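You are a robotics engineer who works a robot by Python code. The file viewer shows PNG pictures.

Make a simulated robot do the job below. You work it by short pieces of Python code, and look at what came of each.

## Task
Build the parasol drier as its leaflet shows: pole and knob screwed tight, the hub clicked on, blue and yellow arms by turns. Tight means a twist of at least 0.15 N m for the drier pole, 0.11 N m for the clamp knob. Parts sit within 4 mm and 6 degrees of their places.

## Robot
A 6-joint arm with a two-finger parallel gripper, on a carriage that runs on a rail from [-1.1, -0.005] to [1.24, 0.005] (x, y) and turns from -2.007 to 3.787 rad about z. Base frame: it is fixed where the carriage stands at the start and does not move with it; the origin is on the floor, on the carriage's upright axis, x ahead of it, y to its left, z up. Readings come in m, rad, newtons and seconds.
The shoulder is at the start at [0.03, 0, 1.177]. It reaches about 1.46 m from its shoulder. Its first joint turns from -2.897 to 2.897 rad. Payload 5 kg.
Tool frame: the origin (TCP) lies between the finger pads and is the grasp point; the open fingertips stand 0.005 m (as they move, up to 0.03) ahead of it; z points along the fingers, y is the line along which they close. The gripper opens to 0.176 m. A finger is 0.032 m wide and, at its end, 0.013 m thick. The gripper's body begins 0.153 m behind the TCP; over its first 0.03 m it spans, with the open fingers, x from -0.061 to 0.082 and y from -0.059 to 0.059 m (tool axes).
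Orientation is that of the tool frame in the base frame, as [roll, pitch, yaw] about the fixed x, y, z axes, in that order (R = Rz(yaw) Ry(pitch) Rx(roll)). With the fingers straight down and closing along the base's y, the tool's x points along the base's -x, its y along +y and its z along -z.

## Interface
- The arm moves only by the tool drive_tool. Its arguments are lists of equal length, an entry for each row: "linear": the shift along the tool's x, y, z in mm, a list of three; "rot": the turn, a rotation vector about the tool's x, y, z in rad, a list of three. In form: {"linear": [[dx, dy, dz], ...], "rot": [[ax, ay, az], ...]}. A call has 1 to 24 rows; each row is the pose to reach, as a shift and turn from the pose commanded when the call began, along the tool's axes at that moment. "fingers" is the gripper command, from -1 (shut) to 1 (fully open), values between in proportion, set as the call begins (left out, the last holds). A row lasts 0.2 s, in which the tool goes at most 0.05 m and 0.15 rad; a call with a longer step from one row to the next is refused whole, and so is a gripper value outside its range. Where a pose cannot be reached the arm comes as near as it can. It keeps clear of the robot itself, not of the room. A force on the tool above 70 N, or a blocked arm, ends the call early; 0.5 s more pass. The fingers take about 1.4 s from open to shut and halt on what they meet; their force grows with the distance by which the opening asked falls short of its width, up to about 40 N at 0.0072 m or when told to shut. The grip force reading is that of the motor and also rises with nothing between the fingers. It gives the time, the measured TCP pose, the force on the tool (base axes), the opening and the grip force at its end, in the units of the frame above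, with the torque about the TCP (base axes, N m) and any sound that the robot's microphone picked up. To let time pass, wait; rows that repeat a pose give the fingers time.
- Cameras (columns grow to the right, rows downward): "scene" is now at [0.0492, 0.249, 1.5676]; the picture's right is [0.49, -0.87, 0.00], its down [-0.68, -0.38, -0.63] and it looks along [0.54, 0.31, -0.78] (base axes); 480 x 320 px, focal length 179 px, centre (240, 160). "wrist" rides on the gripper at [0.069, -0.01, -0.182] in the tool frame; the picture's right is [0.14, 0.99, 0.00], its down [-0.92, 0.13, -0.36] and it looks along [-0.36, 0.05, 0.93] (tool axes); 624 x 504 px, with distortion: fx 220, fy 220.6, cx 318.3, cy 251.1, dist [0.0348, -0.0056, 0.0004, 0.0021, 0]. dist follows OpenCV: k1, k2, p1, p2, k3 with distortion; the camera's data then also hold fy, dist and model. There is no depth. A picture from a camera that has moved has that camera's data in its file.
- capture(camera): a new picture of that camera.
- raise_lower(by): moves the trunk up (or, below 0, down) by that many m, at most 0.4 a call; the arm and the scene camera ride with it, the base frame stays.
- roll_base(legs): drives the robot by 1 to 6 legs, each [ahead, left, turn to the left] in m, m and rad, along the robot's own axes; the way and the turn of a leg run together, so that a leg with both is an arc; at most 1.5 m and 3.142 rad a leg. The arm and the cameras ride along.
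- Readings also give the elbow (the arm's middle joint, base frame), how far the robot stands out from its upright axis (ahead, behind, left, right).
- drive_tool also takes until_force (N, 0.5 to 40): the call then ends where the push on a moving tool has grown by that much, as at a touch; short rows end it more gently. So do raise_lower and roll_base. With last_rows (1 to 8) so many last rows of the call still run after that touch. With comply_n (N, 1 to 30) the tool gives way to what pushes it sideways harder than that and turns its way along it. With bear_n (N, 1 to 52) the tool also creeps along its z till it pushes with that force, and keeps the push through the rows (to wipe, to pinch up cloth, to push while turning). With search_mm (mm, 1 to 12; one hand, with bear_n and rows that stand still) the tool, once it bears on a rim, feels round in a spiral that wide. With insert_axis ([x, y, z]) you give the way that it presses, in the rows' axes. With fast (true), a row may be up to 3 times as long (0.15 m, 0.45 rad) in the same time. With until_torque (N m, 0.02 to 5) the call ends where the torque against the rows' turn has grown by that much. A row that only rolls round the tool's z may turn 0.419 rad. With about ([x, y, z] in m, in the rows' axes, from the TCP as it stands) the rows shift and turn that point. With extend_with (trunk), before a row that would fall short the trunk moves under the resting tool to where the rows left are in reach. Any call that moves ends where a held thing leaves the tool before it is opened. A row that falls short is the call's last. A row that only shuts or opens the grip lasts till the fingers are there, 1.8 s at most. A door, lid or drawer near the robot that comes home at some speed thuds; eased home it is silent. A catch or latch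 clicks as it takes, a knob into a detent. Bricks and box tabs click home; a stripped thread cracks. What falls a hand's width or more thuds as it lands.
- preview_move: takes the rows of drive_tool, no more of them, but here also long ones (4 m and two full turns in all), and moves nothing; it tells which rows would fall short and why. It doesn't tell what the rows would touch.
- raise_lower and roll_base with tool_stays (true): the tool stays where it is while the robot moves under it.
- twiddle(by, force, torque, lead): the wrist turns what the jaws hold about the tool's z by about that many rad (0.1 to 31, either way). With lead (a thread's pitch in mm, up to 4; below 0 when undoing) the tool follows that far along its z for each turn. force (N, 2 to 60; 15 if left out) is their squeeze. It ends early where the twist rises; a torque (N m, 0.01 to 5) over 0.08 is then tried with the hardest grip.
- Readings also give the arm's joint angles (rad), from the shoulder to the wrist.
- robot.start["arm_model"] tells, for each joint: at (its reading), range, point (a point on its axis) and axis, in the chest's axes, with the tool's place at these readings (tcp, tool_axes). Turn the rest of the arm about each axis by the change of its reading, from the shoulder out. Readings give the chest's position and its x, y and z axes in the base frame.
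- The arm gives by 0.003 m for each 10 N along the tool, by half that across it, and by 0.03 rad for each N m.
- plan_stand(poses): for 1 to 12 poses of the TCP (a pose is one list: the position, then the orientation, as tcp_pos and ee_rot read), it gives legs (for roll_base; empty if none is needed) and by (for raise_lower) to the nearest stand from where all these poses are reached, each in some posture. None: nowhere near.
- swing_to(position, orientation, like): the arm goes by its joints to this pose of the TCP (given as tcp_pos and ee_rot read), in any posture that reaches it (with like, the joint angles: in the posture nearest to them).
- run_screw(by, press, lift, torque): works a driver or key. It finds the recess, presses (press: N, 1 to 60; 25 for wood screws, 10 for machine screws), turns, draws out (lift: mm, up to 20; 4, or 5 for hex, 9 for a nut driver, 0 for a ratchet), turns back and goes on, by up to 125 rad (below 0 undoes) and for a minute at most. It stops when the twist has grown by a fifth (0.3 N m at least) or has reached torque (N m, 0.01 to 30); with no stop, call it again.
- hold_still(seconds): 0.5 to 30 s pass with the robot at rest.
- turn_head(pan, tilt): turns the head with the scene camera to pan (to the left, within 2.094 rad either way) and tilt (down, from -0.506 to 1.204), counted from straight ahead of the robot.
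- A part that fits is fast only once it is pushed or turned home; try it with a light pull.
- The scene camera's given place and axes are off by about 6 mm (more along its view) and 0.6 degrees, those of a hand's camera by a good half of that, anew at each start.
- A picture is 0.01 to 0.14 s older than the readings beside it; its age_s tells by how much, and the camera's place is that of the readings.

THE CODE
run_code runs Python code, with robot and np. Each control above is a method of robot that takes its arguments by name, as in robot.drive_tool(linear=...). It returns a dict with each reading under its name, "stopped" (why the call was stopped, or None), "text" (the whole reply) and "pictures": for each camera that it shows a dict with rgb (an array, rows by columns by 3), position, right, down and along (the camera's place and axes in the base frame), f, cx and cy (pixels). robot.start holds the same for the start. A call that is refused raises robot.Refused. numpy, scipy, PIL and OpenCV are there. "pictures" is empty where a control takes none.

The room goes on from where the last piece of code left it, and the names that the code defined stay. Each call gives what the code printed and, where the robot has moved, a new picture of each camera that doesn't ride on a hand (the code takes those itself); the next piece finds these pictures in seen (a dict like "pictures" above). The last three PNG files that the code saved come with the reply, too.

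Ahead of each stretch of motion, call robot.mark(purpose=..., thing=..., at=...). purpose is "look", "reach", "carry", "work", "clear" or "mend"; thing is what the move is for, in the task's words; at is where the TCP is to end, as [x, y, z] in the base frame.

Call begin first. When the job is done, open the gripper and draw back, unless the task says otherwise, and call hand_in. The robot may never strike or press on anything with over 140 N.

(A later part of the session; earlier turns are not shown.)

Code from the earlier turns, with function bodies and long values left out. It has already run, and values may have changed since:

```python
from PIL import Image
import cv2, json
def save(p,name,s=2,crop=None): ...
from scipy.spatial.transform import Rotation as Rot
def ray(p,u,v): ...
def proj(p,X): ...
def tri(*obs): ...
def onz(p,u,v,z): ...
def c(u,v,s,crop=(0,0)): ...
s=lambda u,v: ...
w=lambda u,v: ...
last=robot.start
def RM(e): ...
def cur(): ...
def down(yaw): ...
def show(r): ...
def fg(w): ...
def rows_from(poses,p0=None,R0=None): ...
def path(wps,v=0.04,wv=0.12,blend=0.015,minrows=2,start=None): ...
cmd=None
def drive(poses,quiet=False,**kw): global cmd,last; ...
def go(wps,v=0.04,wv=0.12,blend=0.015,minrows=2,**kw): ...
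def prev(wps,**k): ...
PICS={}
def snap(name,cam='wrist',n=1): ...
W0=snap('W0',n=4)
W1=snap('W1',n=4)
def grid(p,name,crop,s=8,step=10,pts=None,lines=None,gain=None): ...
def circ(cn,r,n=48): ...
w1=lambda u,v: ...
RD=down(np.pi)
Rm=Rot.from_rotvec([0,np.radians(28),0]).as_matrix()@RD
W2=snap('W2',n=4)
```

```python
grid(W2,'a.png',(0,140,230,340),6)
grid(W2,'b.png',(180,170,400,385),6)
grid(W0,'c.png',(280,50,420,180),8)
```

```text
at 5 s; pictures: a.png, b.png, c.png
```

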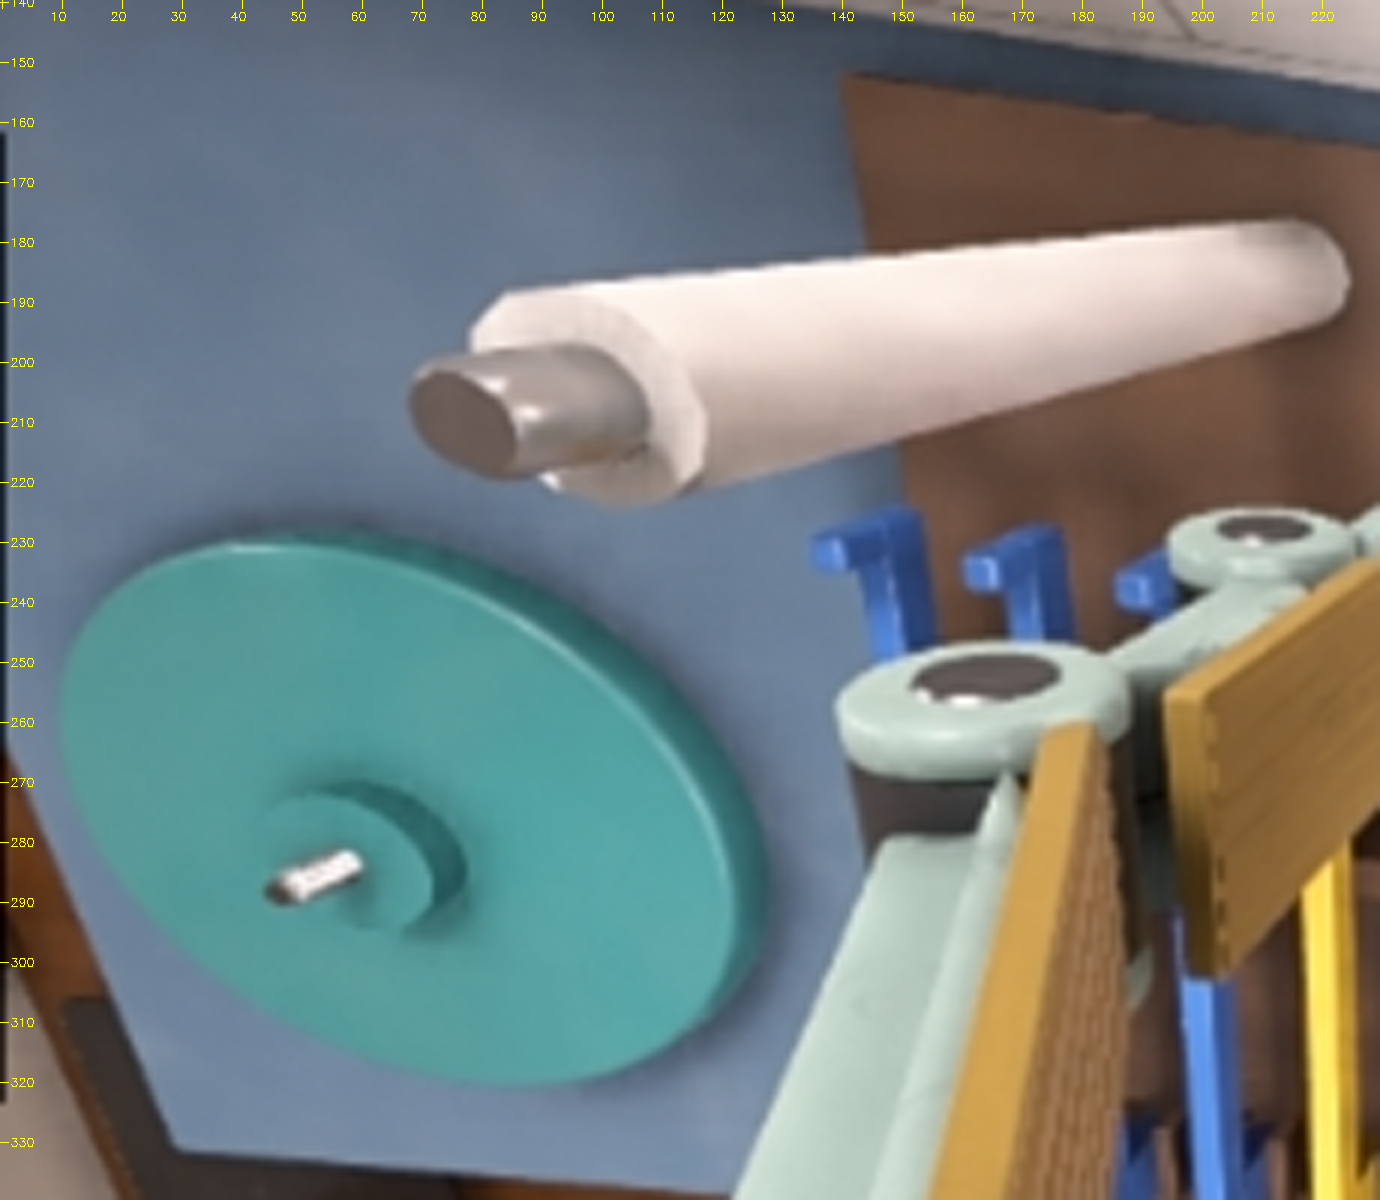

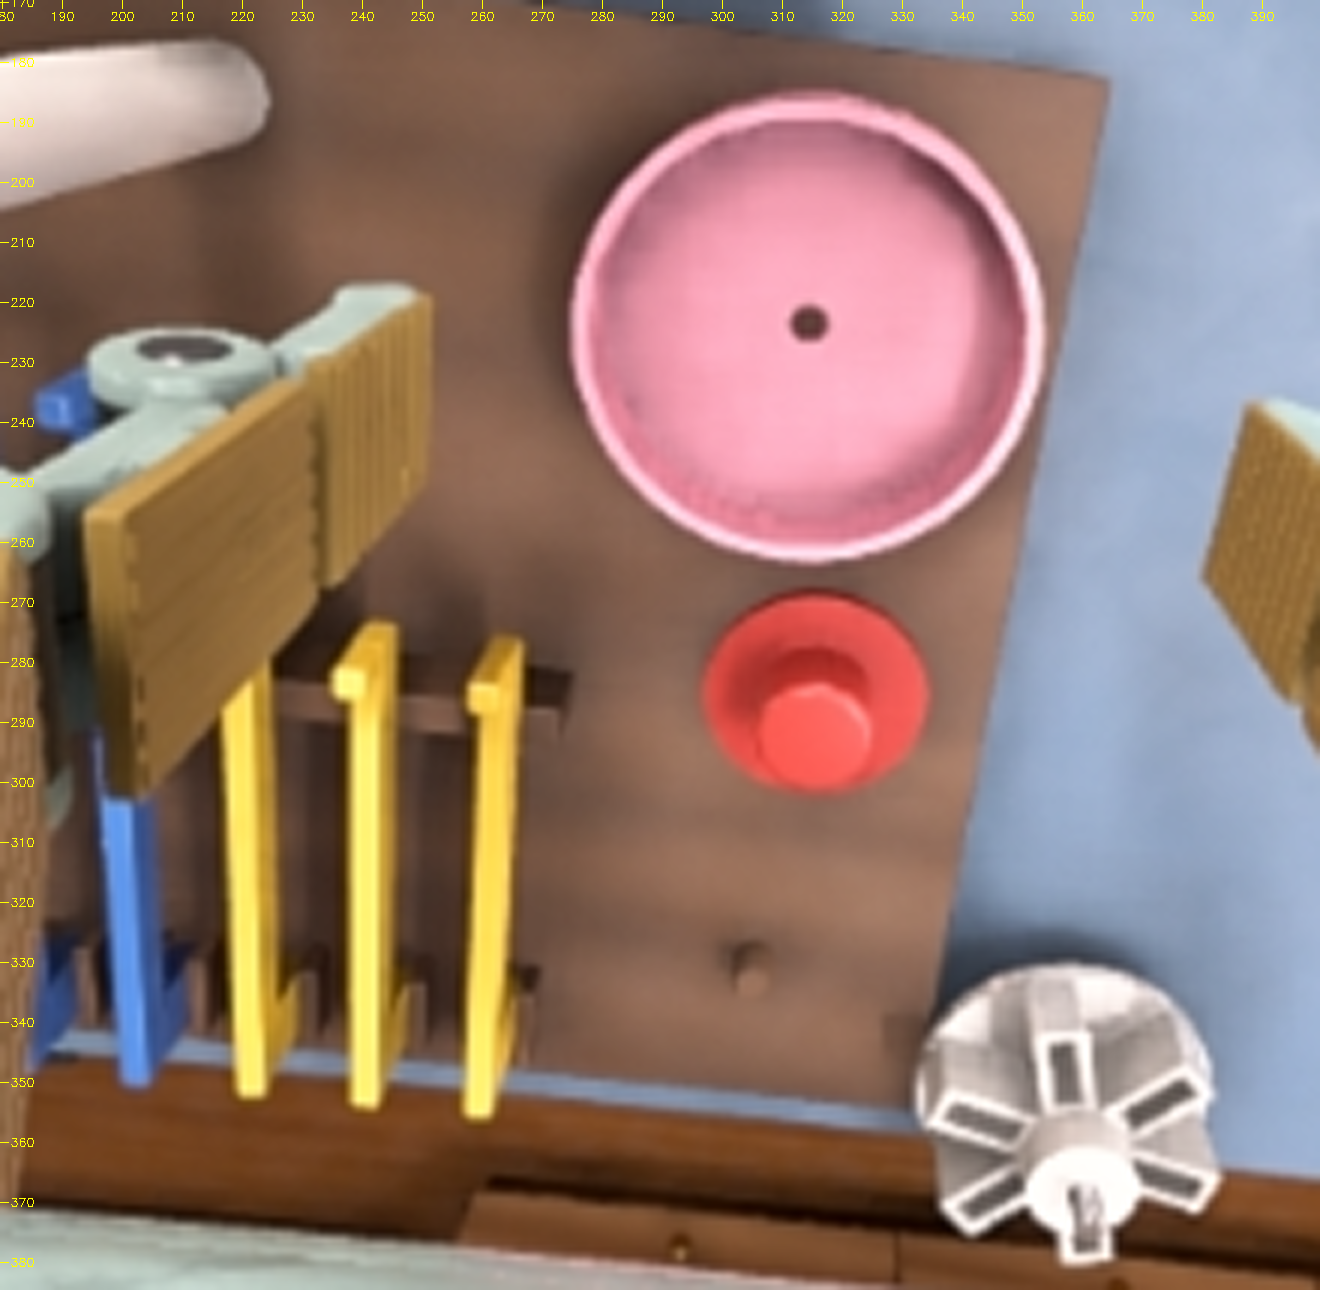

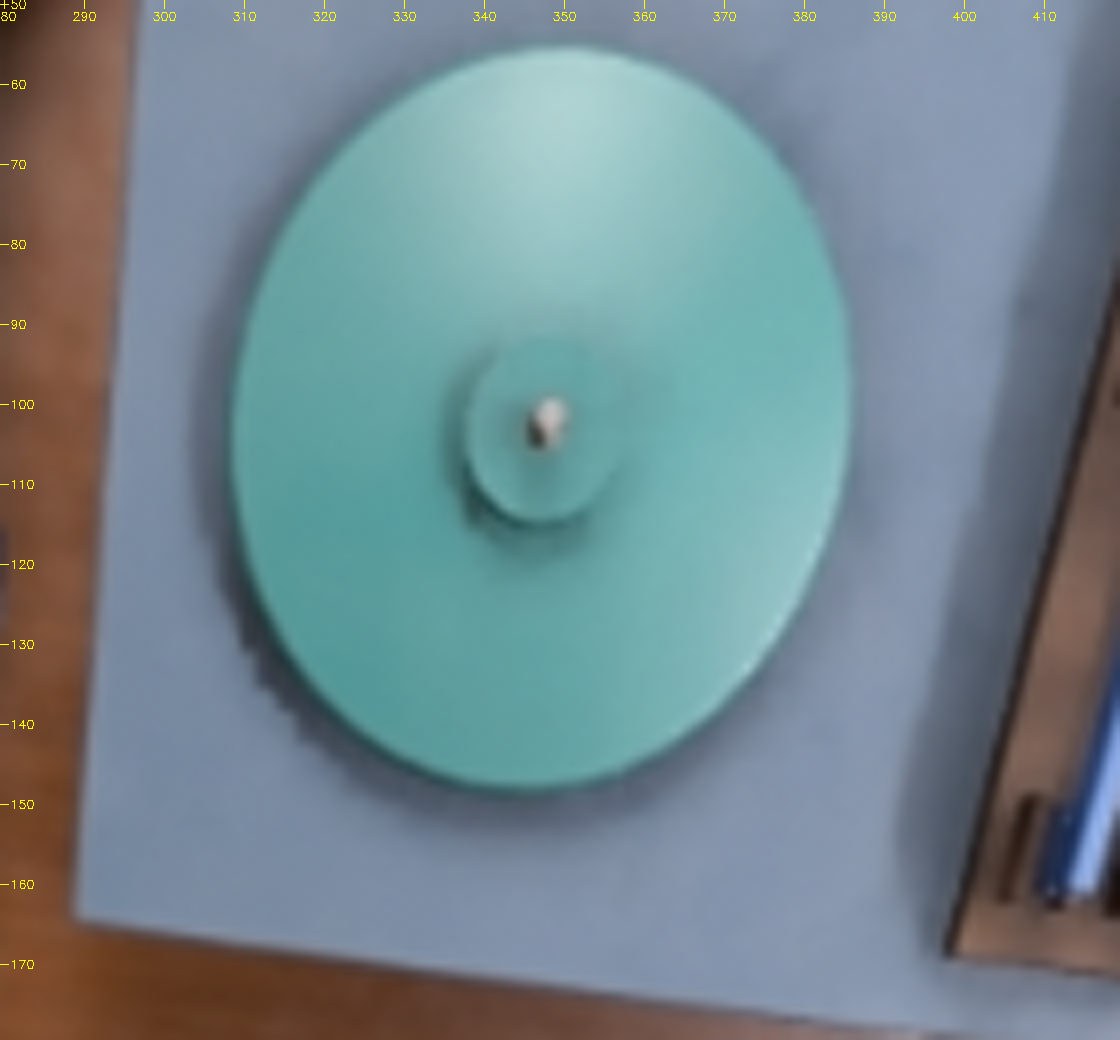

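```python
from scipy.optimize import least_squares
for k in ('W0','W1','W2'):
    p=PICS[k];t,R=p['tcp'];print(R.T@(p['position']-t),(R.T@np.stack([p['right'],p['down'],p['along']],1)).T.ravel())
A_=lambda u,v:c(u,v,6,(0,140));B_=lambda u,v:c(u,v,6,(180,170));C_=lambda u,v:c(u,v,8,(280,50));D_=lambda u,v:c(u,v,5,(180,240));E_=lambda u,v:c(u,v,8,(520,0));F_=lambda u,v:c(u,v,5,(380,0))
OBS={
'stud':{'W0':C_(551,413),'W1':D_(190,646),'W2':A_(280,891)},
'tabc':{'W0':C_(73,919),'W2':A_(175,1150)},
'tray1':{'W1':D_(713,79),'W2':A_(839,74)},
'tray2':{'W0':E_(767,12),'W1':D_(1472,170),'W2':B_(1111,78)},
'cuphole':{'W0':E_(362,334),'W2':B_(809,323)},
'knobtop':{'W0':E_(271,840),'W2':B_(816,733)},
'peg':{'W0':F_(699,783),'W2':B_(751,979)},
'poletop':{'W1':c(500,731,8,(360,150)),'W2':A_(463,424)},
'b1':{'W0':F_(371,162),'W1':D_(754,312),'W2':A_(829,555)},
'b2':{'W0':F_(461,175),'W1':D_(849,323),'W2':A_(982,573)},
'b3':{'W0':F_(551,187),'W1':D_(944,335),'W2':A_(1133,592)},
'y1':{'W0':F_(563,414),'W1':D_(1041,547)},
'y2':{'W0':F_(648,426),'W1':D_(1141,559),'W2':B_(348,685)},
'y3':{'W0':F_(732,436),'W1':D_(1242,571),'W2':B_(483,697)},
}
for k,o in OBS.items(): print(k,tri(*[(PICS[n],*uv) for n,uv in o.items()]))
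grid(W2,'a.png',(180,205,270,315),10);grid(W2,'b.png',(370,225,460,335),10)
```

```text
[ 0.067  -0.0108 -0.1815] [ 0.1382  0.9905 -0.0024 -0.9243  0.1281 -0.3596 -0.3558  0.0518  0.9331]
[ 0.0689 -0.0075 -0.1819] [ 0.1384  0.9904  0.002  -0.9228  0.1298 -0.3627 -0.3594  0.0483  0.9319]
[ 0.0681 -0.0089 -0.182 ] [ 0.137   0.9905 -0.002  -0.9232  0.1269 -0.3628 -0.3592  0.0515  0.9318]
stud (array([0.5738, 0.4288, 0.8147]), [array([0.8, 0.5]), array([-0.9,  1.7]), array([-1. , -1.9])])
tabc (array([0.6957, 0.3254, 0.7749]), [array([0.5, 0.9]), array([-1.3, -0.8])])
tray1 (array([0.3842, 0.5581, 0.79  ]), [array([0.3, 0.9]), array([-1.1, -1.5])])
tray2 (array([0.3804, 0.8342, 0.7925]), [array([1.9, 0.1]), array([-0.9,  0.5]), array([-0.5, -1.3])])
cuphole (array([0.4406, 0.778 , 0.7953]), [array([0.4, 0.8]), array([-0.7, -0.9])])
knobtop (array([0.5338, 0.7925, 0.8138]), [array([0.5, 0.4]), array([-0.5, -0.6])])
peg (array([0.619 , 0.7859, 0.7999]), [array([0.6, 0.4]), array([-0.5, -0.7])])
poletop (array([0.4098, 0.6468, 0.9621]), [array([0.7, 1.7]), array([-3. , -3.1])])
b1 (array([0.4687, 0.5738, 0.8327]), [array([0.9, 0.9]), array([-0.4,  1.2]), array([-1.6, -2.4])])
b2 (array([0.4684, 0.6026, 0.833 ]), [array([0.9, 0.7]), array([-0.3,  1.2]), array([-1.4, -2.3])])
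b3 (array([0.4682, 0.6314, 0.8335]), [array([0.9, 0.9]), array([-0.2,  1. ]), array([-1.4, -2.2])])
y1 (array([0.5212, 0.6616, 0.8305]), [array([0.4, 0.2]), array([-0.6, -0.3])])
y2 (array([0.5223, 0.6897, 0.8339]), [array([1. , 0.4]), array([-0.1,  0.9]), array([-0.7, -1.5])])
y3 (array([0.5217, 0.7186, 0.8339]), [array([1.1, 0.4]), array([-0.3,  0.6]), array([-0.7, -1.3])])
at 5 s; pictures: a.png, b.png
```

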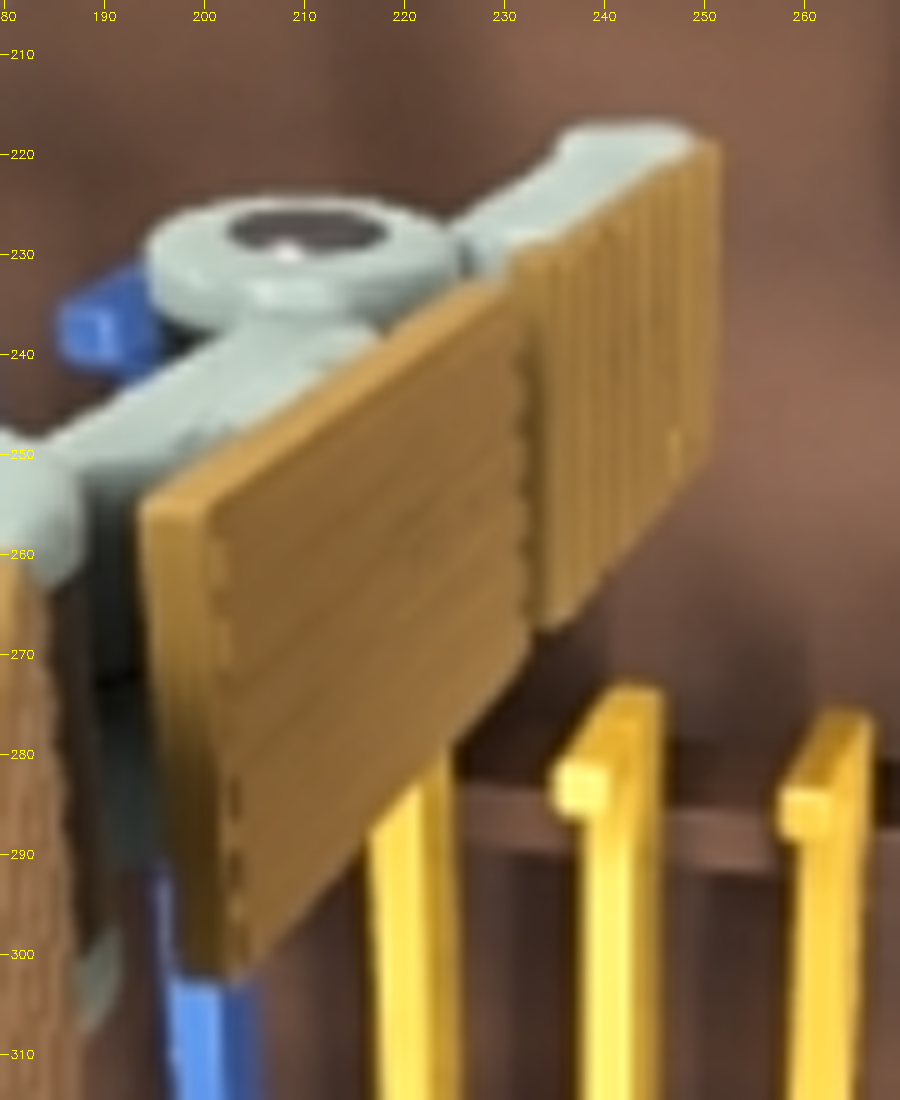

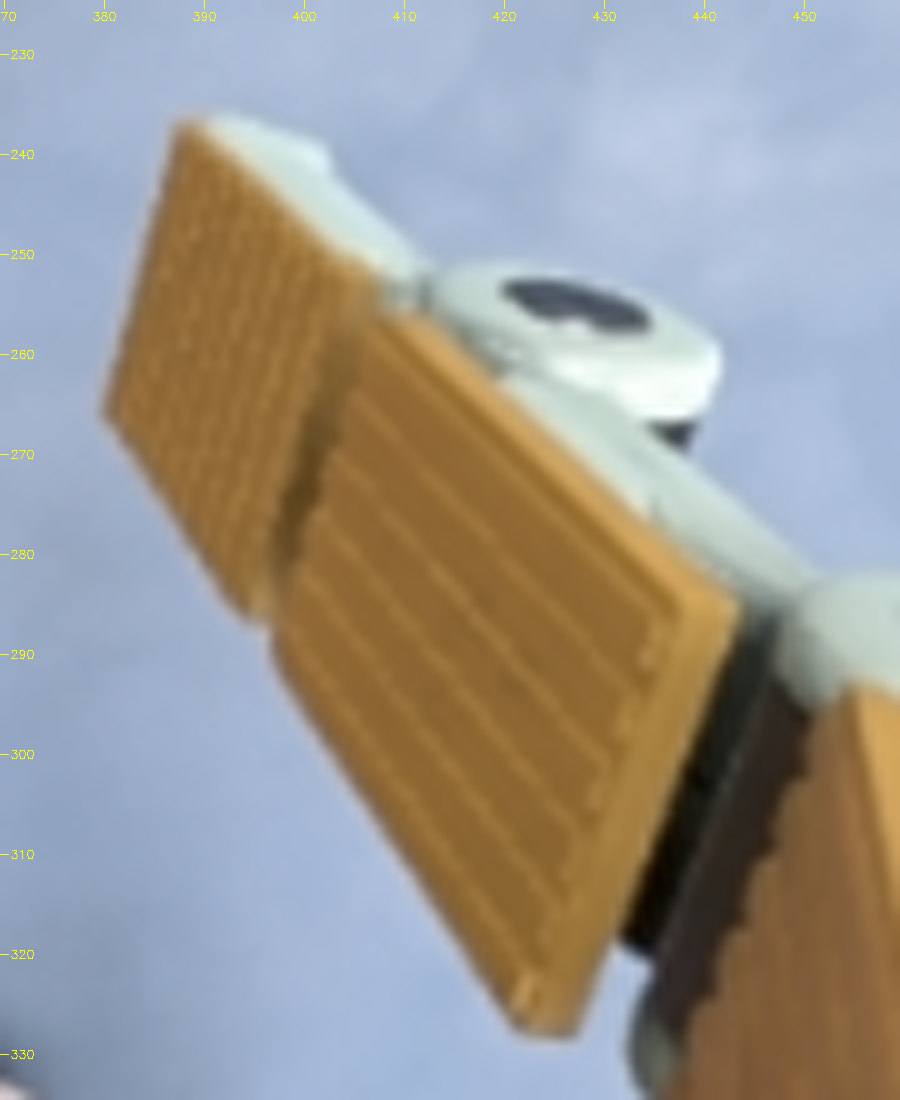

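```python
def camR(p): 
    U,_,Vt=np.linalg.svd(np.stack([p['right'],p['down'],p['along']],1));return U@Vt
NOMt=np.array([0.0685,-0.0097,-0.1819])
NOMR=Rot.from_matrix([PICS[k]['tcp'][1].T@camR(PICS[k]) for k in ('W0','W1','W2')]).mean().as_matrix()
def mk(p,t,R):
    q=dict(p);q['position']=t;q['right'],q['down'],q['along']=R.T;return q
def corr(p,h,e=np.zeros(6)):
    R=camR(p);return mk(p,p['position']+R@h[:3]+e[:3],Rot.from_rotvec(e[3:]).as_matrix()@R@Rot.from_rotvec(h[3:6]).as_matrix())
def toolcam(h,p=None): return corr(mk(p or W0,NOMt,NOMR),h)
def fproj(p,X):
    X=np.atleast_2d(X)-p['position'];z=X@p['along'];x=X@p['right']/z;y=X@p['down']/z
    k1,k2,p1,p2,k3=p.get('dist',np.zeros(5));r2=x*x+y*y;d=1+k1*r2+k2*r2*r2
    return np.stack([p['f']*(x*d+2*p1*x*y+p2*(r2+2*x*x))+p['cx'],p.get('fy',p['f'])*(y*d+p1*(r2+2*y*y)+2*p2*x*y)+p['cy']],1)
Ga=lambda u,v:c(u,v,10,(180,205));Gb=lambda u,v:c(u,v,10,(370,225))
# symmetric quads: (+x,-y),(-x,-y),(+x,+y),(-x,+y)
FING=[([Ga(720,143),Ga(714,455),Gb(176,120),Gb(101,414)],[0.015,0.065,0.02],0.065),
      ([Ga(140,504),Ga(178,980),Gb(741,600),Gb(576,1038)],[0.015,0.07,-0.05],None)]
def BA(sp=0.0008,sr=0.0015,verbose=True):
    global HE,PTS,EP
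    names=sorted({n for o in OBS.values() for n in o});ks=list(OBS)
    x0=np.r_[np.zeros(6+6*len(names)),np.ravel([tri(*[(PICS[n],*uv) for n,uv in OBS[k].items()])[0] for k in ks]),np.ravel([f[1] for f in FING])]
    def un(x):
        i=6+6*len(names);j=i+3*len(ks);return x[:6],x[6:i].reshape(-1,6),x[i:j].reshape(-1,3),x[j:].reshape(-1,3)
    def res(x):
        h,E,X,F=un(x);cams={n:corr(PICS[n],h,e) for n,e in zip(names,E)}
        r=[h[:3]/0.003,h[3:]/0.006,E[:,:3].ravel()/sp,E[:,3:].ravel()/sr]
        for k,Xk in zip(ks,X):
            for n,uv in OBS[k].items(): r.append((fproj(cams[n],Xk)[0]-uv)/0.3)
        tc=toolcam(h)
        for (uv,_,wd),f in zip(FING,F):
            r.append(((fproj(tc,f*np.array([[1,-1,1],[-1,-1,1],[1,1,1],[-1,1,1]]))-uv)/0.4).ravel())
            if wd: r.append([(f[1]-wd)/0.001])
        return np.concatenate(r)
    so=least_squares(res,x0,loss='soft_l1',f_scale=2,x_scale=0.001);h,E,X,F=un(so.x)
    sd=np.sqrt(np.diag(np.linalg.inv(so.jac.T@so.jac)))
    HE=h;PTS=dict(zip(ks,X));EP=dict(zip(names,E))
    print('cost',so.cost,len(so.fun)-len(x0),'h',h,'sd',sd[:6]);print('F',F, 'cam in tool',toolcam(h)['position'])
    if verbose:
        for n in names: print(n,EP[n])
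        for k in ks: print(k,PTS[k],{n:np.round(fproj(corr(PICS[n],h,EP[n]),PTS[k])[0]-uv,1).tolist() for n,uv in OBS[k].items()})
def C(n): return corr(PICS[n],HE,EP.get(n,np.zeros(6)))
def tcp_of(n):
    p=corr(PICS[n],np.zeros(6),EP.get(n,np.zeros(6)));R=camR(p)@NOMR.T;return p['position']-R@NOMt,R
BA(0.0001,0.0002,False);BA()
```

```text
cost 9.645626415413401 39 h [ 0.0015 -0.0004 -0.004  -0.0017 -0.0064  0.0065] sd [0.0003 0.0007 0.0004 0.0018 0.0015 0.0006]
F [[ 0.0157  0.0648  0.0172]
 [ 0.0156  0.071  -0.0726]] cam in tool [ 0.0704 -0.0085 -0.1855]
cost 8.6388229372486 39 h [ 0.0013 -0.0006 -0.0028 -0.0009 -0.0056  0.0064] sd [0.0004 0.0011 0.0015 0.0034 0.0021 0.0013]
F [[ 0.0157  0.0647  0.0183]
 [ 0.0156  0.0709 -0.0716]] cam in tool [ 0.0702 -0.0086 -0.1843]
W0 [ 0.     -0.0002 -0.0001  0.      0.0003 -0.    ]
W1 [ 0.0002  0.0003 -0.0001 -0.0006 -0.0008  0.0005]
W2 [-0.0002 -0.0001  0.0002  0.0003  0.0003 -0.0006]
stud [0.5724 0.4276 0.8182] {'W0': [-0.0, -0.2], 'W1': [-0.1, -0.0], 'W2': [0.1, 0.2]}
tabc [0.6923 0.3237 0.7786] {'W0': [-0.0, -0.0], 'W2': [0.0, 0.0]}
tray1 [0.3825 0.5564 0.7893] {'W1': [-0.1, -0.2], 'W2': [0.0, 0.1]}
tray2 [0.381  0.8365 0.79  ] {'W0': [0.2, 0.0], 'W1': [-0.4, 0.0], 'W2': [0.1, 0.1]}
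cuphole [0.441  0.7789 0.7953] {'W0': [-0.1, -0.2], 'W2': [0.1, 0.1]}
knobtop [0.5349 0.7925 0.8142] {'W0': [-0.1, -0.2], 'W2': [0.1, 0.1]}
peg [0.6204 0.785  0.8008] {'W0': [0.1, 0.1], 'W2': [-0.0, -0.1]}
poletop [0.409  0.6465 0.9634] {'W1': [-0.1, -0.2], 'W2': [0.0, 0.1]}
b1 [0.4684 0.5734 0.8345] {'W0': [0.0, 0.1], 'W1': [0.2, 0.2], 'W2': [-0.1, -0.2]}
b2 [0.4683 0.6022 0.8346] {'W0': [-0.0, 0.0], 'W1': [0.2, 0.2], 'W2': [-0.1, -0.2]}
b3 [0.4682 0.6311 0.8349] {'W0': [0.0, 0.2], 'W1': [0.2, 0.1], 'W2': [-0.2, -0.3]}
y1 [0.523  0.6601 0.835 ] {'W0': [0.0, 0.0], 'W1': [-0.0, -0.0]}
y2 [0.5231 0.689  0.835 ] {'W0': [-0.1, -0.0], 'W1': [0.1, 0.1], 'W2': [-0.0, -0.1]}
y3 [0.5227 0.7181 0.8347] {'W0': [0.0, 0.1], 'W1': [-0.1, -0.1], 'W2': [0.0, 0.1]}
at 5 s; pictures: none, as the robot has not moved
```

```python
BA(0.00015,0.0003)
def fitcirc(obs,x0,fixz=None):
    def res(x):
        z=x[2] if fixz is None else fixz
        return [np.linalg.norm(onz(p,u,v,z)[:2]-x[:2])-x[3] for p,uvs in obs for u,v in uvs]+[0 if fixz is None else x[2]-fixz]
    so=least_squares(res,x0);return so.x,np.abs(so.fun).max()
print('cup rim',fitcirc([(C('W2'),[B_(570,330),B_(1046,330),B_(808,563),B_(640,496),B_(976,497)]),(C('W0'),[E_(179,410),E_(340,594),E_(736,150),E_(530,527),E_(262,170)])],[0.44,0.78,0.82,0.048]))
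print('pole sh',tri((C('W2'),*A_(588,398)),(C('W1'),*c(455,755,8,(360,150)))))
for z in (0.955,0.953,0.951):print(onz(C('W2'),*A_(588,398),z),fitcirc([(C('W2'),[A_(470,335),A_(505,294),A_(708,420),A_(697,484),A_(630,505),A_(545,487),A_(650,325)])],[0.41,0.65,z,0.01],z))
print('pole bot',fitcirc([(C('W2'),[A_(1295,219),A_(1335,240),A_(1351,278),A_(1338,310),A_(1310,326)])],[0.41,0.65,0.79,0.01],0.79))
for z in (0.80,0.802,0.804):print(onz(C('W2'),*A_(348,865),z))
print('base',fitcirc([(C('W0'),[C_(232,430),C_(851,390),C_(570,46),C_(525,787)]),(C('W1'),[D_(260,368),D_(474,600),D_(400,425)]),(C('W2'),[A_(58,710),A_(520,1086),A_(200,945)])],[0.57,0.43,0.79,0.08]))
```

```text
cost 9.598058075967622 39 h [ 0.0015 -0.0003 -0.0039 -0.0016 -0.0064  0.0065] sd [0.0003 0.0007 0.0005 0.002  0.0016 0.0006]
F [[ 0.0157  0.0648  0.0173]
 [ 0.0156  0.071  -0.0725]] cam in tool [ 0.0704 -0.0085 -0.1854]
W0 [ 0. -0. -0.  0.  0.  0.]
W1 [ 0.  0. -0. -0. -0.  0.]
W2 [-0.     -0.      0.     -0.      0.     -0.0001]
stud [0.5728 0.4275 0.8195] {'W0': [-0.1, -0.2], 'W1': [-0.0, 0.0], 'W2': [0.1, 0.1]}
tabc [0.6926 0.3237 0.7802] {'W0': [0.0, 0.0], 'W2': [-0.0, -0.0]}
tray1 [0.3828 0.5563 0.7903] {'W1': [-0.1, -0.2], 'W2': [0.0, 0.1]}
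tray2 [0.3813 0.8366 0.7905] {'W0': [0.2, -0.0], 'W1': [-0.5, 0.1], 'W2': [0.1, 0.1]}
cuphole [0.4414 0.7789 0.7959] {'W0': [-0.1, -0.2], 'W2': [0.1, 0.1]}
knobtop [0.5353 0.7925 0.8149] {'W0': [-0.1, -0.1], 'W2': [0.1, 0.1]}
peg [0.6209 0.7849 0.8016] {'W0': [0.1, 0.1], 'W2': [-0.1, -0.1]}
poletop [0.4093 0.6465 0.9643] {'W1': [-0.1, -0.2], 'W2': [0.0, 0.1]}
b1 [0.4687 0.5733 0.8355] {'W0': [-0.0, 0.1], 'W1': [0.2, 0.2], 'W2': [-0.1, -0.2]}
b2 [0.4686 0.6021 0.8356] {'W0': [-0.0, 0.0], 'W1': [0.2, 0.2], 'W2': [-0.1, -0.2]}
b3 [0.4686 0.631  0.8358] {'W0': [-0.0, 0.2], 'W1': [0.2, 0.1], 'W2': [-0.2, -0.3]}
y1 [0.5234 0.6599 0.836 ] {'W0': [0.0, 0.0], 'W1': [-0.0, -0.0]}
y2 [0.5235 0.689  0.8359] {'W0': [-0.1, -0.0], 'W1': [0.1, 0.1], 'W2': [-0.1, -0.1]}
y3 [0.5231 0.718  0.8355] {'W0': [0.0, 0.1], 'W1': [-0.0, -0.1], 'W2': [-0.0, 0.1]}
cup rim (array([0.4422, 0.779 , 0.8146, 0.0502]), np.float64(0.0006078495374815321))
pole sh (array([0.4086, 0.6468, 0.9525]), [array([-0.2, -0.2]), array([0.1, 0.1])])
[0.408  0.6492 0.955 ] (array([0.4083, 0.6493, 0.955 , 0.011 ]), np.float64(0.0005290646517174345))
[0.4086 0.6473 0.953 ] (array([0.4089, 0.6474, 0.953 , 0.0111]), np.float64(0.0005370309908647505))
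[0.4092 0.6454 0.951 ] (array([0.4095, 0.6455, 0.951 , 0.0113]), np.float64(0.0005449973713899919))
pole bot (array([0.409 , 0.6461, 0.79  , 0.011 ]), np.float64(0.0003823332947557861))
[0.578  0.4199 0.8   ]
[0.5765 0.4224 0.802 ]
[0.5751 0.4249 0.804 ]
base (array([0.5729, 0.4279, 0.792 , 0.074 ]), np.float64(0.0021085512913137233))
at 5 s; pictures: none, as the robot has not moved
```

```python
NOMR=np.array(robot.start['arm_model']['tool_axes'])@camR(PICS['W0']);NOMR=Rot.from_matrix(NOMR).as_matrix()
NOMt=np.array([0.0687,-0.0097,-0.1818])
STAT=[]
def reading(): return np.array(last['tcp_pos'],float),RM(last['ee_rot'])
def cur():
    p=robot.capture(camera='wrist')['pictures']['wrist'];R=camR(p)@NOMR.T
    return p['position']-R@NOMt,R
def snap(name,cam='wrist',n=3,sync=True):
    global cmd
    ps=[robot.capture(camera=cam)['pictures'][cam] for i in range(n)]
    p=dict(ps[-1]);p['rgb']=np.mean([q['rgb'] for q in ps],0).round().astype(np.uint8);p['tcp']=reading();p['opening']=last['opening'];PICS[name]=p
    if cam=='wrist':
        t,R=p['tcp'];STAT.append(np.r_[R.T@(p['position']-t),Rot.from_matrix(R.T@camR(p)@NOMR.T).as_rotvec()])
        a=tcp_of(name)
        print(name,'tcp',a[0],'z axis',a[1][:,2],'yaw',round(np.arctan2(a[1][1,0],a[1][0,0]),4), '' if cmd is None else ('err',a[0]-cmd[0],Rot.from_matrix(a[1]@cmd[1].T).as_rotvec()))
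        if sync: cmd=a
    return p
BA(0.00015,0.0003,False)
cmd=tcp_of('W2');print(cmd)
robot.mark(purpose='reach',thing='pink cup',at=[0.442,0.779,0.82])
go([([0.4418,0.779,0.86],RD),([0.4418,0.779,0.82],RD)],v=0.025)
drive([cmd]*2,fingers=fg(0.094))
W3=snap('W3');save(W3,'a.png',2)
```

```text
cost 9.473171816602589 39 h [ 0.0014 -0.0003 -0.0039 -0.0015 -0.0065  0.0066] sd [0.0003 0.0007 0.0005 0.002  0.0016 0.0006]
F [[ 0.0157  0.0648  0.0175]
 [ 0.0157  0.0712 -0.0723]] cam in tool [ 0.0706 -0.0086 -0.1853]
(array([0.4383, 0.784 , 0.9022]), array([[-1.    ,  0.0021, -0.0036],
       [ 0.0021,  1.    , -0.0037],
       [ 0.0036, -0.0037, -1.    ]]))
{'clock': 6.9, 'tcp_pos': [0.44, 0.7798, 0.8202], 'ee_rot': [3.136, -0.004, 3.139], 'force': [-0.6, -0.1, -0.7], 'ft_torque': [0.01, -0.02, -0.01], 'opening': 0.1301, 'grip_force': 0.1, 'joint angles': [-1.084, 0.976, 0.0, 1.525, 0.009, 0.635, 1.08], 'stopped': None}
  >> joints allow a turn about the tool's z of: [1.92, -4.014]
{'clock': 8.2, 'tcp_pos': [0.44, 0.7798, 0.8201], 'ee_rot': [3.136, -0.001, 3.141], 'force': [0.7, -0.3, 0.5], 'ft_torque': [0.01, 0.0, 0.03], 'opening': 0.0998, 'grip_force': 23.0, 'joint angles': [-1.084, 0.976, 0.0, 1.525, 0.007, 0.635, 1.08], 'stopped': None}
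  >> mean force: [0.21, 0.02, 0.08]
  >> joints allow a turn about the tool's z of: [1.92, -4.014]
W3 tcp [0.4403 0.7794 0.8197] z axis [-0.0012  0.0056 -1.    ] yaw 3.1397 ('err', array([-0.0015,  0.0004, -0.0003]), array([ 0.0056,  0.0012, -0.0018]))
at 8 s; pictures: scene, a.png
```

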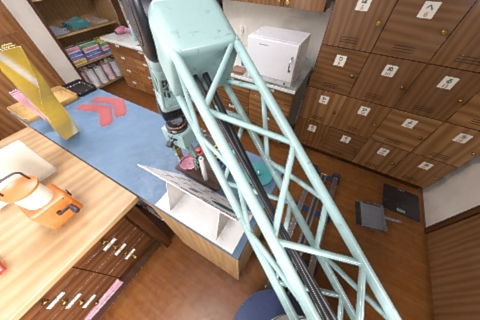

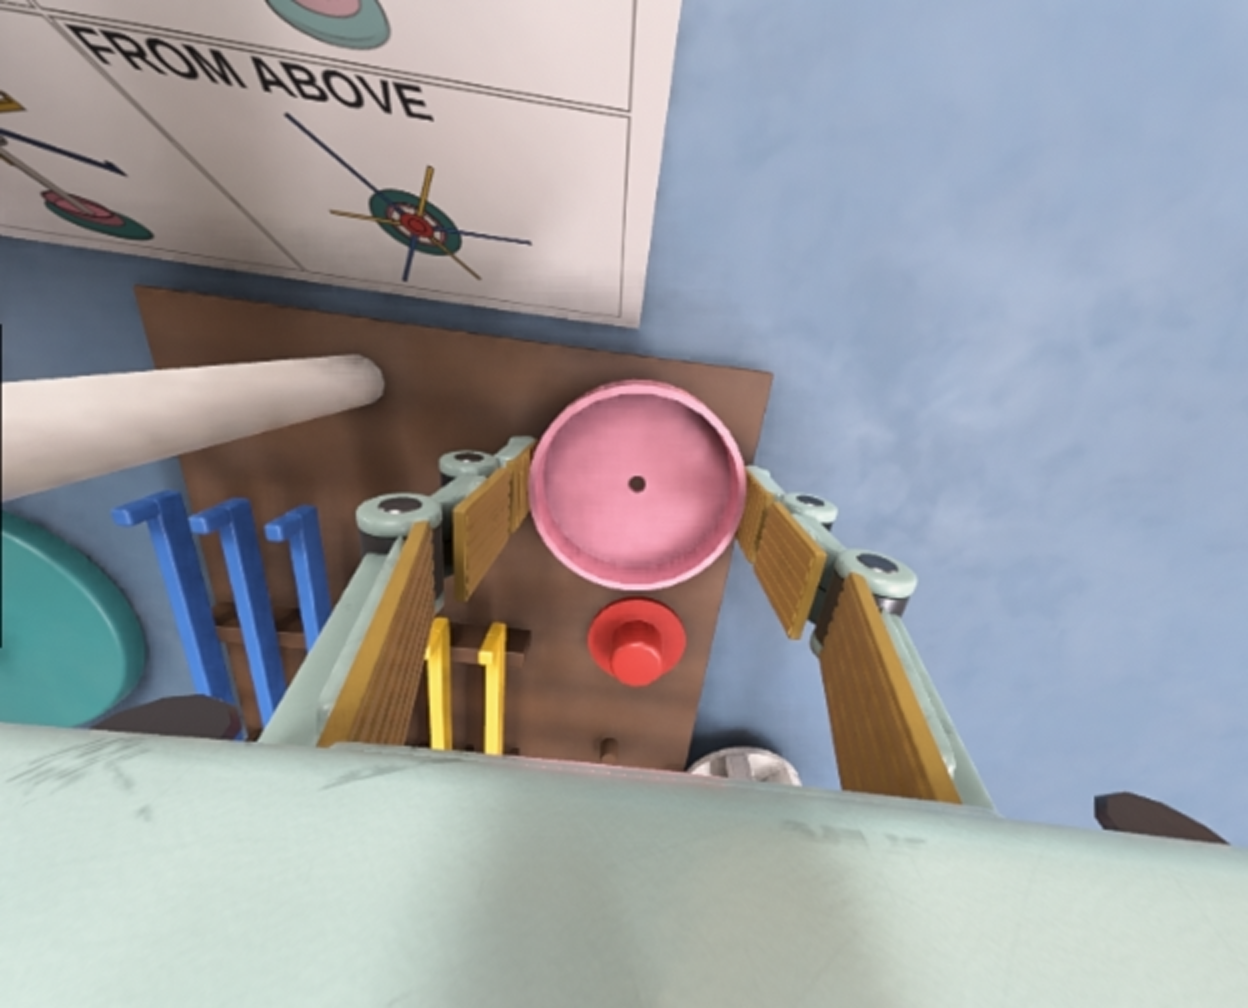

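```python
def blob(p,uv,r=7,dark=True,ch=0):
    u0,v0=int(round(uv[0])),int(round(uv[1]));im=p['rgb'][v0-r:v0+r+1,u0-r:u0+r+1,ch].astype(float)
    bg=np.median(np.r_[im[0],im[-1],im[:,0],im[:,-1]]);ext=np.percentile(im,4 if dark else 96)
    wt=np.clip((im-bg)/(ext-bg),0,1);wt[wt<0.1]=0;vv,uu=np.mgrid[-r:r+1,-r:r+1]
    return (u0+(wt*uu).sum()/wt.sum(),v0+(wt*vv).sum()/wt.sum()),2*np.sqrt(wt.sum()/np.pi)
hole,dh=blob(W3,(318,241.5));print(hole,dh)
Xh=onz(C('W3'),*hole,0.7945);t,R=tcp_of('W3');hole_t=R.T@(Xh-t);print(Xh,hole_t,dh*np.linalg.norm(Xh-W3['position'])/220)
grid(W3,'a.png',(50,135,400,385),4,pts=fproj(C('W3'),np.array(list(PTS.values()))))
```

```text
(np.float64(318.08363801001906), np.float64(241.51631622762392)) 8.136006345373804
[0.441  0.7795 0.7945] [-0.0007 -0.      0.0252] 0.00808132986546297
at 8 s; pictures: a.png
```

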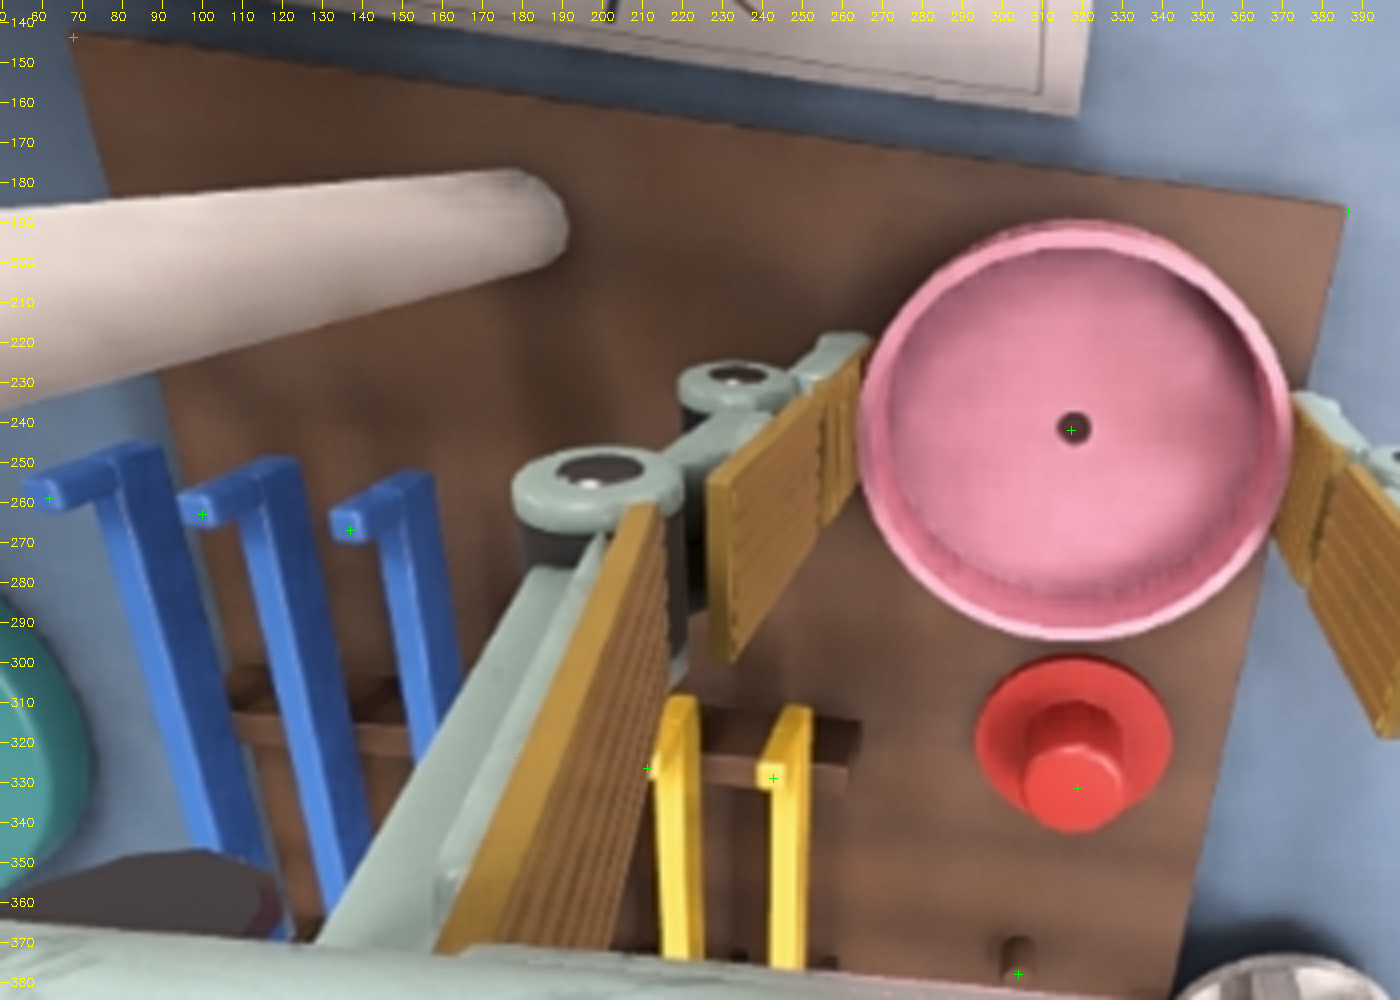

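```python
H_=lambda u,v:c(u,v,4,(50,135))
for k,uv in dict(tray1=(68,33),tray2=(1347,207),b1=(45,498),b2=(199,513),b3=(347,528),knobtop=(1074,789),y3=(770,777),peg=(1016,973)).items(): OBS[k]['W3']=H_(*uv)
BA(0.0002,0.0004,False);print(PTS['stud'])
def blendpose(a,b,k):
    return a[0]+k*(b[0]-a[0]),Rot.from_rotvec(k*Rot.from_matrix(b[1]@a[1].T).as_rotvec()).as_matrix()@a[1]
_snap=snap
def snap(name,cam='wrist',n=3,k=0.4):
    global cmd
    p=_snap(name,cam,n,False)
    if cam=='wrist': cmd=tcp_of(name) if cmd is None else blendpose(cmd,tcp_of(name),k)
    return p
cmd=blendpose((np.array([0.4418,0.779,0.82]),RD),tcp_of('W3'),0.6)
st=PTS['stud'].copy();tg=np.array([st[0]-0.0007,st[1],0.855])
robot.mark(purpose='carry',thing='pink cup',at=[tg[0],tg[1],0.835])
go([([0.442,0.779,0.89],RD),([0.535,0.70,0.915],RD),([tg[0],tg[1],0.905],RD),(tg,RD)])
W4=snap('W4');grid(W4,'a.png',(220,150,420,330),6,pts=fproj(C('W4'),st),lines=[fproj(C('W4'),circ([st[0],st[1],0.792],0.075))])
```

```text
cost 12.756976819519956 55 h [ 0.0015 -0.0003 -0.0037  0.0005 -0.0075  0.0067] sd [0.0003 0.0007 0.0005 0.0016 0.0014 0.0007]
F [[ 0.0157  0.0651  0.0186]
 [ 0.0157  0.0712 -0.0718]] cam in tool [ 0.0705 -0.0084 -0.1852]
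[0.572  0.4272 0.8196]
{'clock': 11.7, 'tcp_pos': [0.5713, 0.4278, 0.8554], 'ee_rot': [3.142, -0.001, -3.133], 'force': [-0.5, -0.6, -0.8], 'ft_torque': [-0.01, -0.01, -0.01], 'opening': 0.0998, 'grip_force': 22.9, 'joint angles': [-0.668, 0.768, 0.0, 2.016, 0.0, 0.358, 0.66], 'stopped': None}
  >> joints allow a turn about the tool's z of: [2.269, -3.665]
W4 tcp [0.572  0.4265 0.8548] z axis [ 0.0011 -0.0027 -1.    ] yaw -3.1321 ('err', array([ 0.0007, -0.0007, -0.0002]), array([-0.0027, -0.0011,  0.0095]))
at 12 s; pictures: scene, a.png
```

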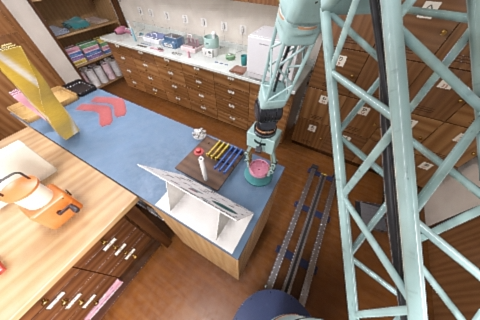

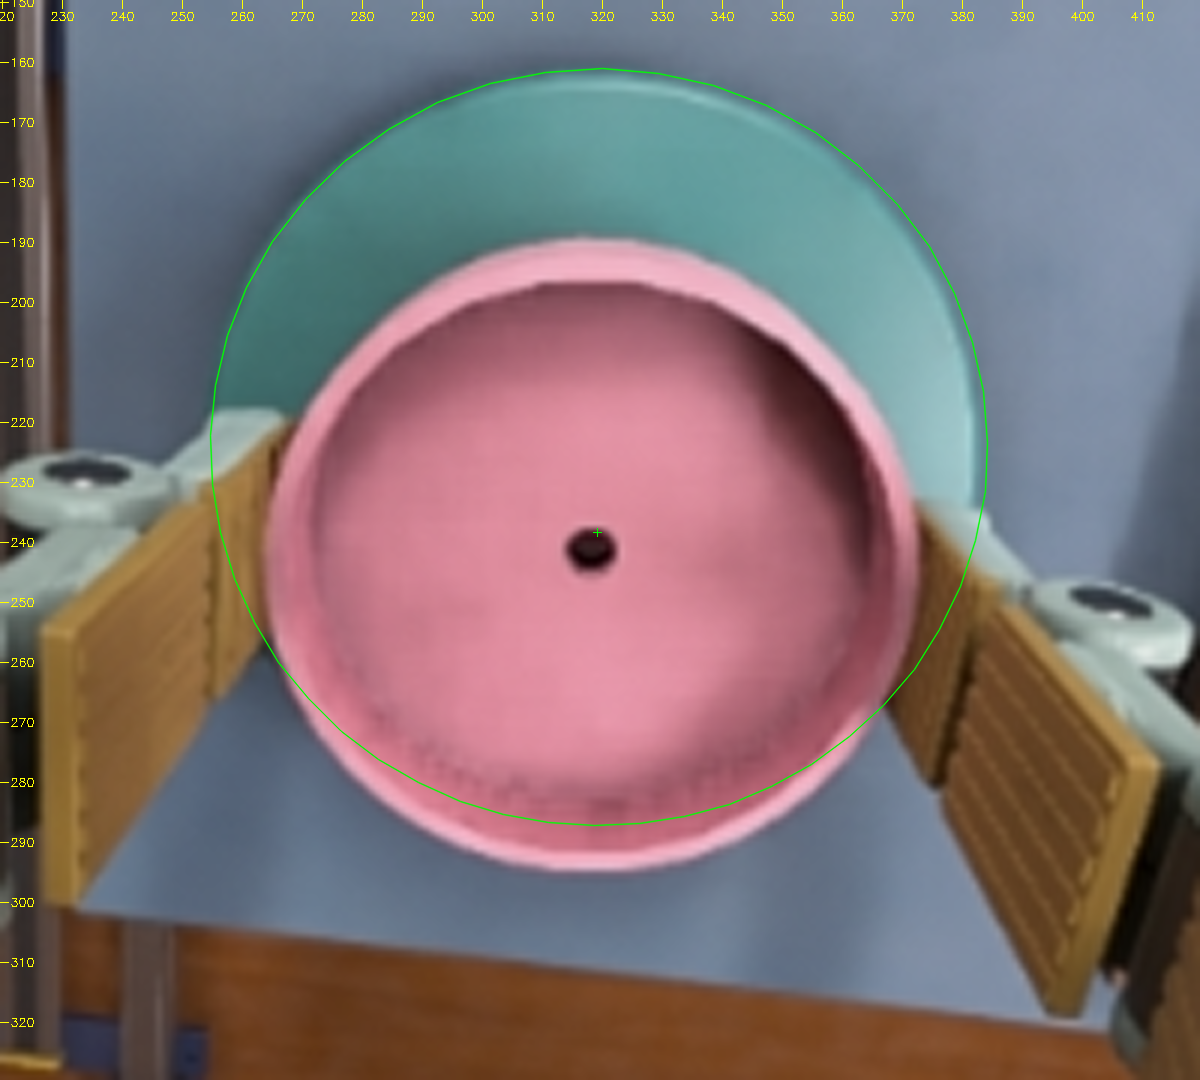

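```python
p0,R0=cmd
drive([(p0+[-0.0004,0,-0.004*i],R0) for i in range(1,7)],until_force=4)
W5=snap('W5');grid(W5,'a.png',(220,150,420,330),6,pts=fproj(C('W5'),st))
```

```text
{'clock': 12.9, 'tcp_pos': [0.5729, 0.4289, 0.8462], 'ee_rot': [3.142, -0.002, -3.133], 'force': [-0.4, 0.8, 0.3], 'ft_torque': [-0.05, 0.08, 0.0], 'opening': 0.0998, 'grip_force': 22.5, 'joint angles': [-0.668, 0.78, 0.0, 2.014, 0.002, 0.349, 0.66], 'stopped': "stopped in row 4: the force on the tool changed by as much as was asked; the commanded pose now lies on the row's line, as far along as the tool got"}
  >> joints allow a turn about the tool's z of: [2.269, -3.665]
  >> stopped in row 4: the force on the tool changed by as much as was asked; the commanded pose now lies on the row's line, as far along as the tool got
W5 tcp [0.5711 0.428  0.848 ] z axis [-0.0018 -0.0019 -1.    ] yaw -3.1343
at 13 s; pictures: scene, a.png
```

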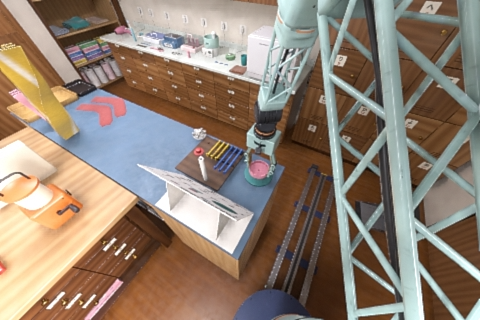

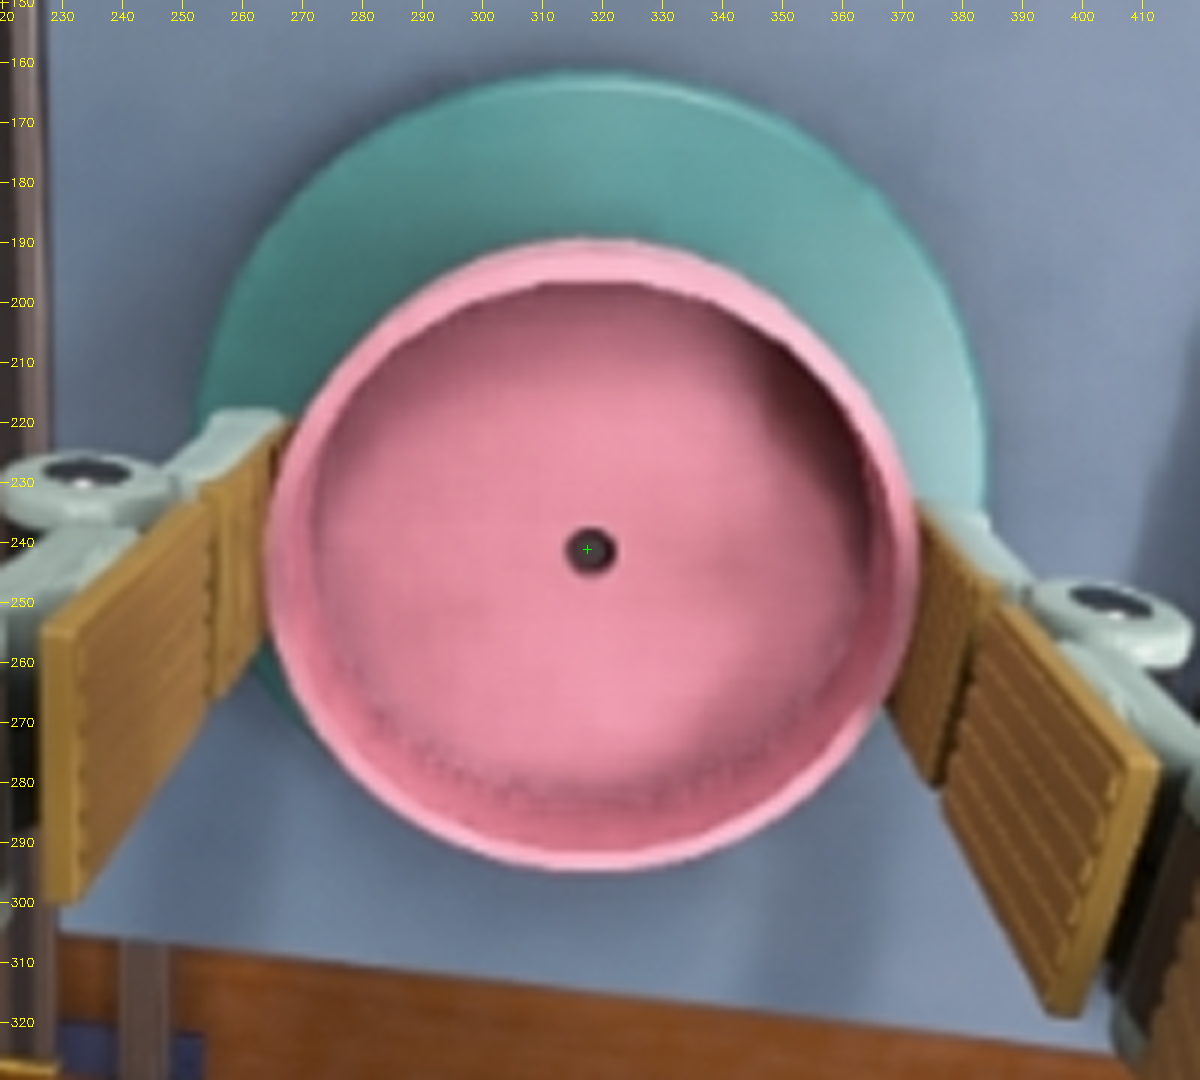

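```python
a=grid(W4,None,(306,230,330,254),25,gain=(0,140));b=grid(W5,None,(306,230,330,254),25,gain=(0,140))
Image.fromarray(np.hstack([a,b])).save('a.png')
```

```text
at 13 s; pictures: a.png
```

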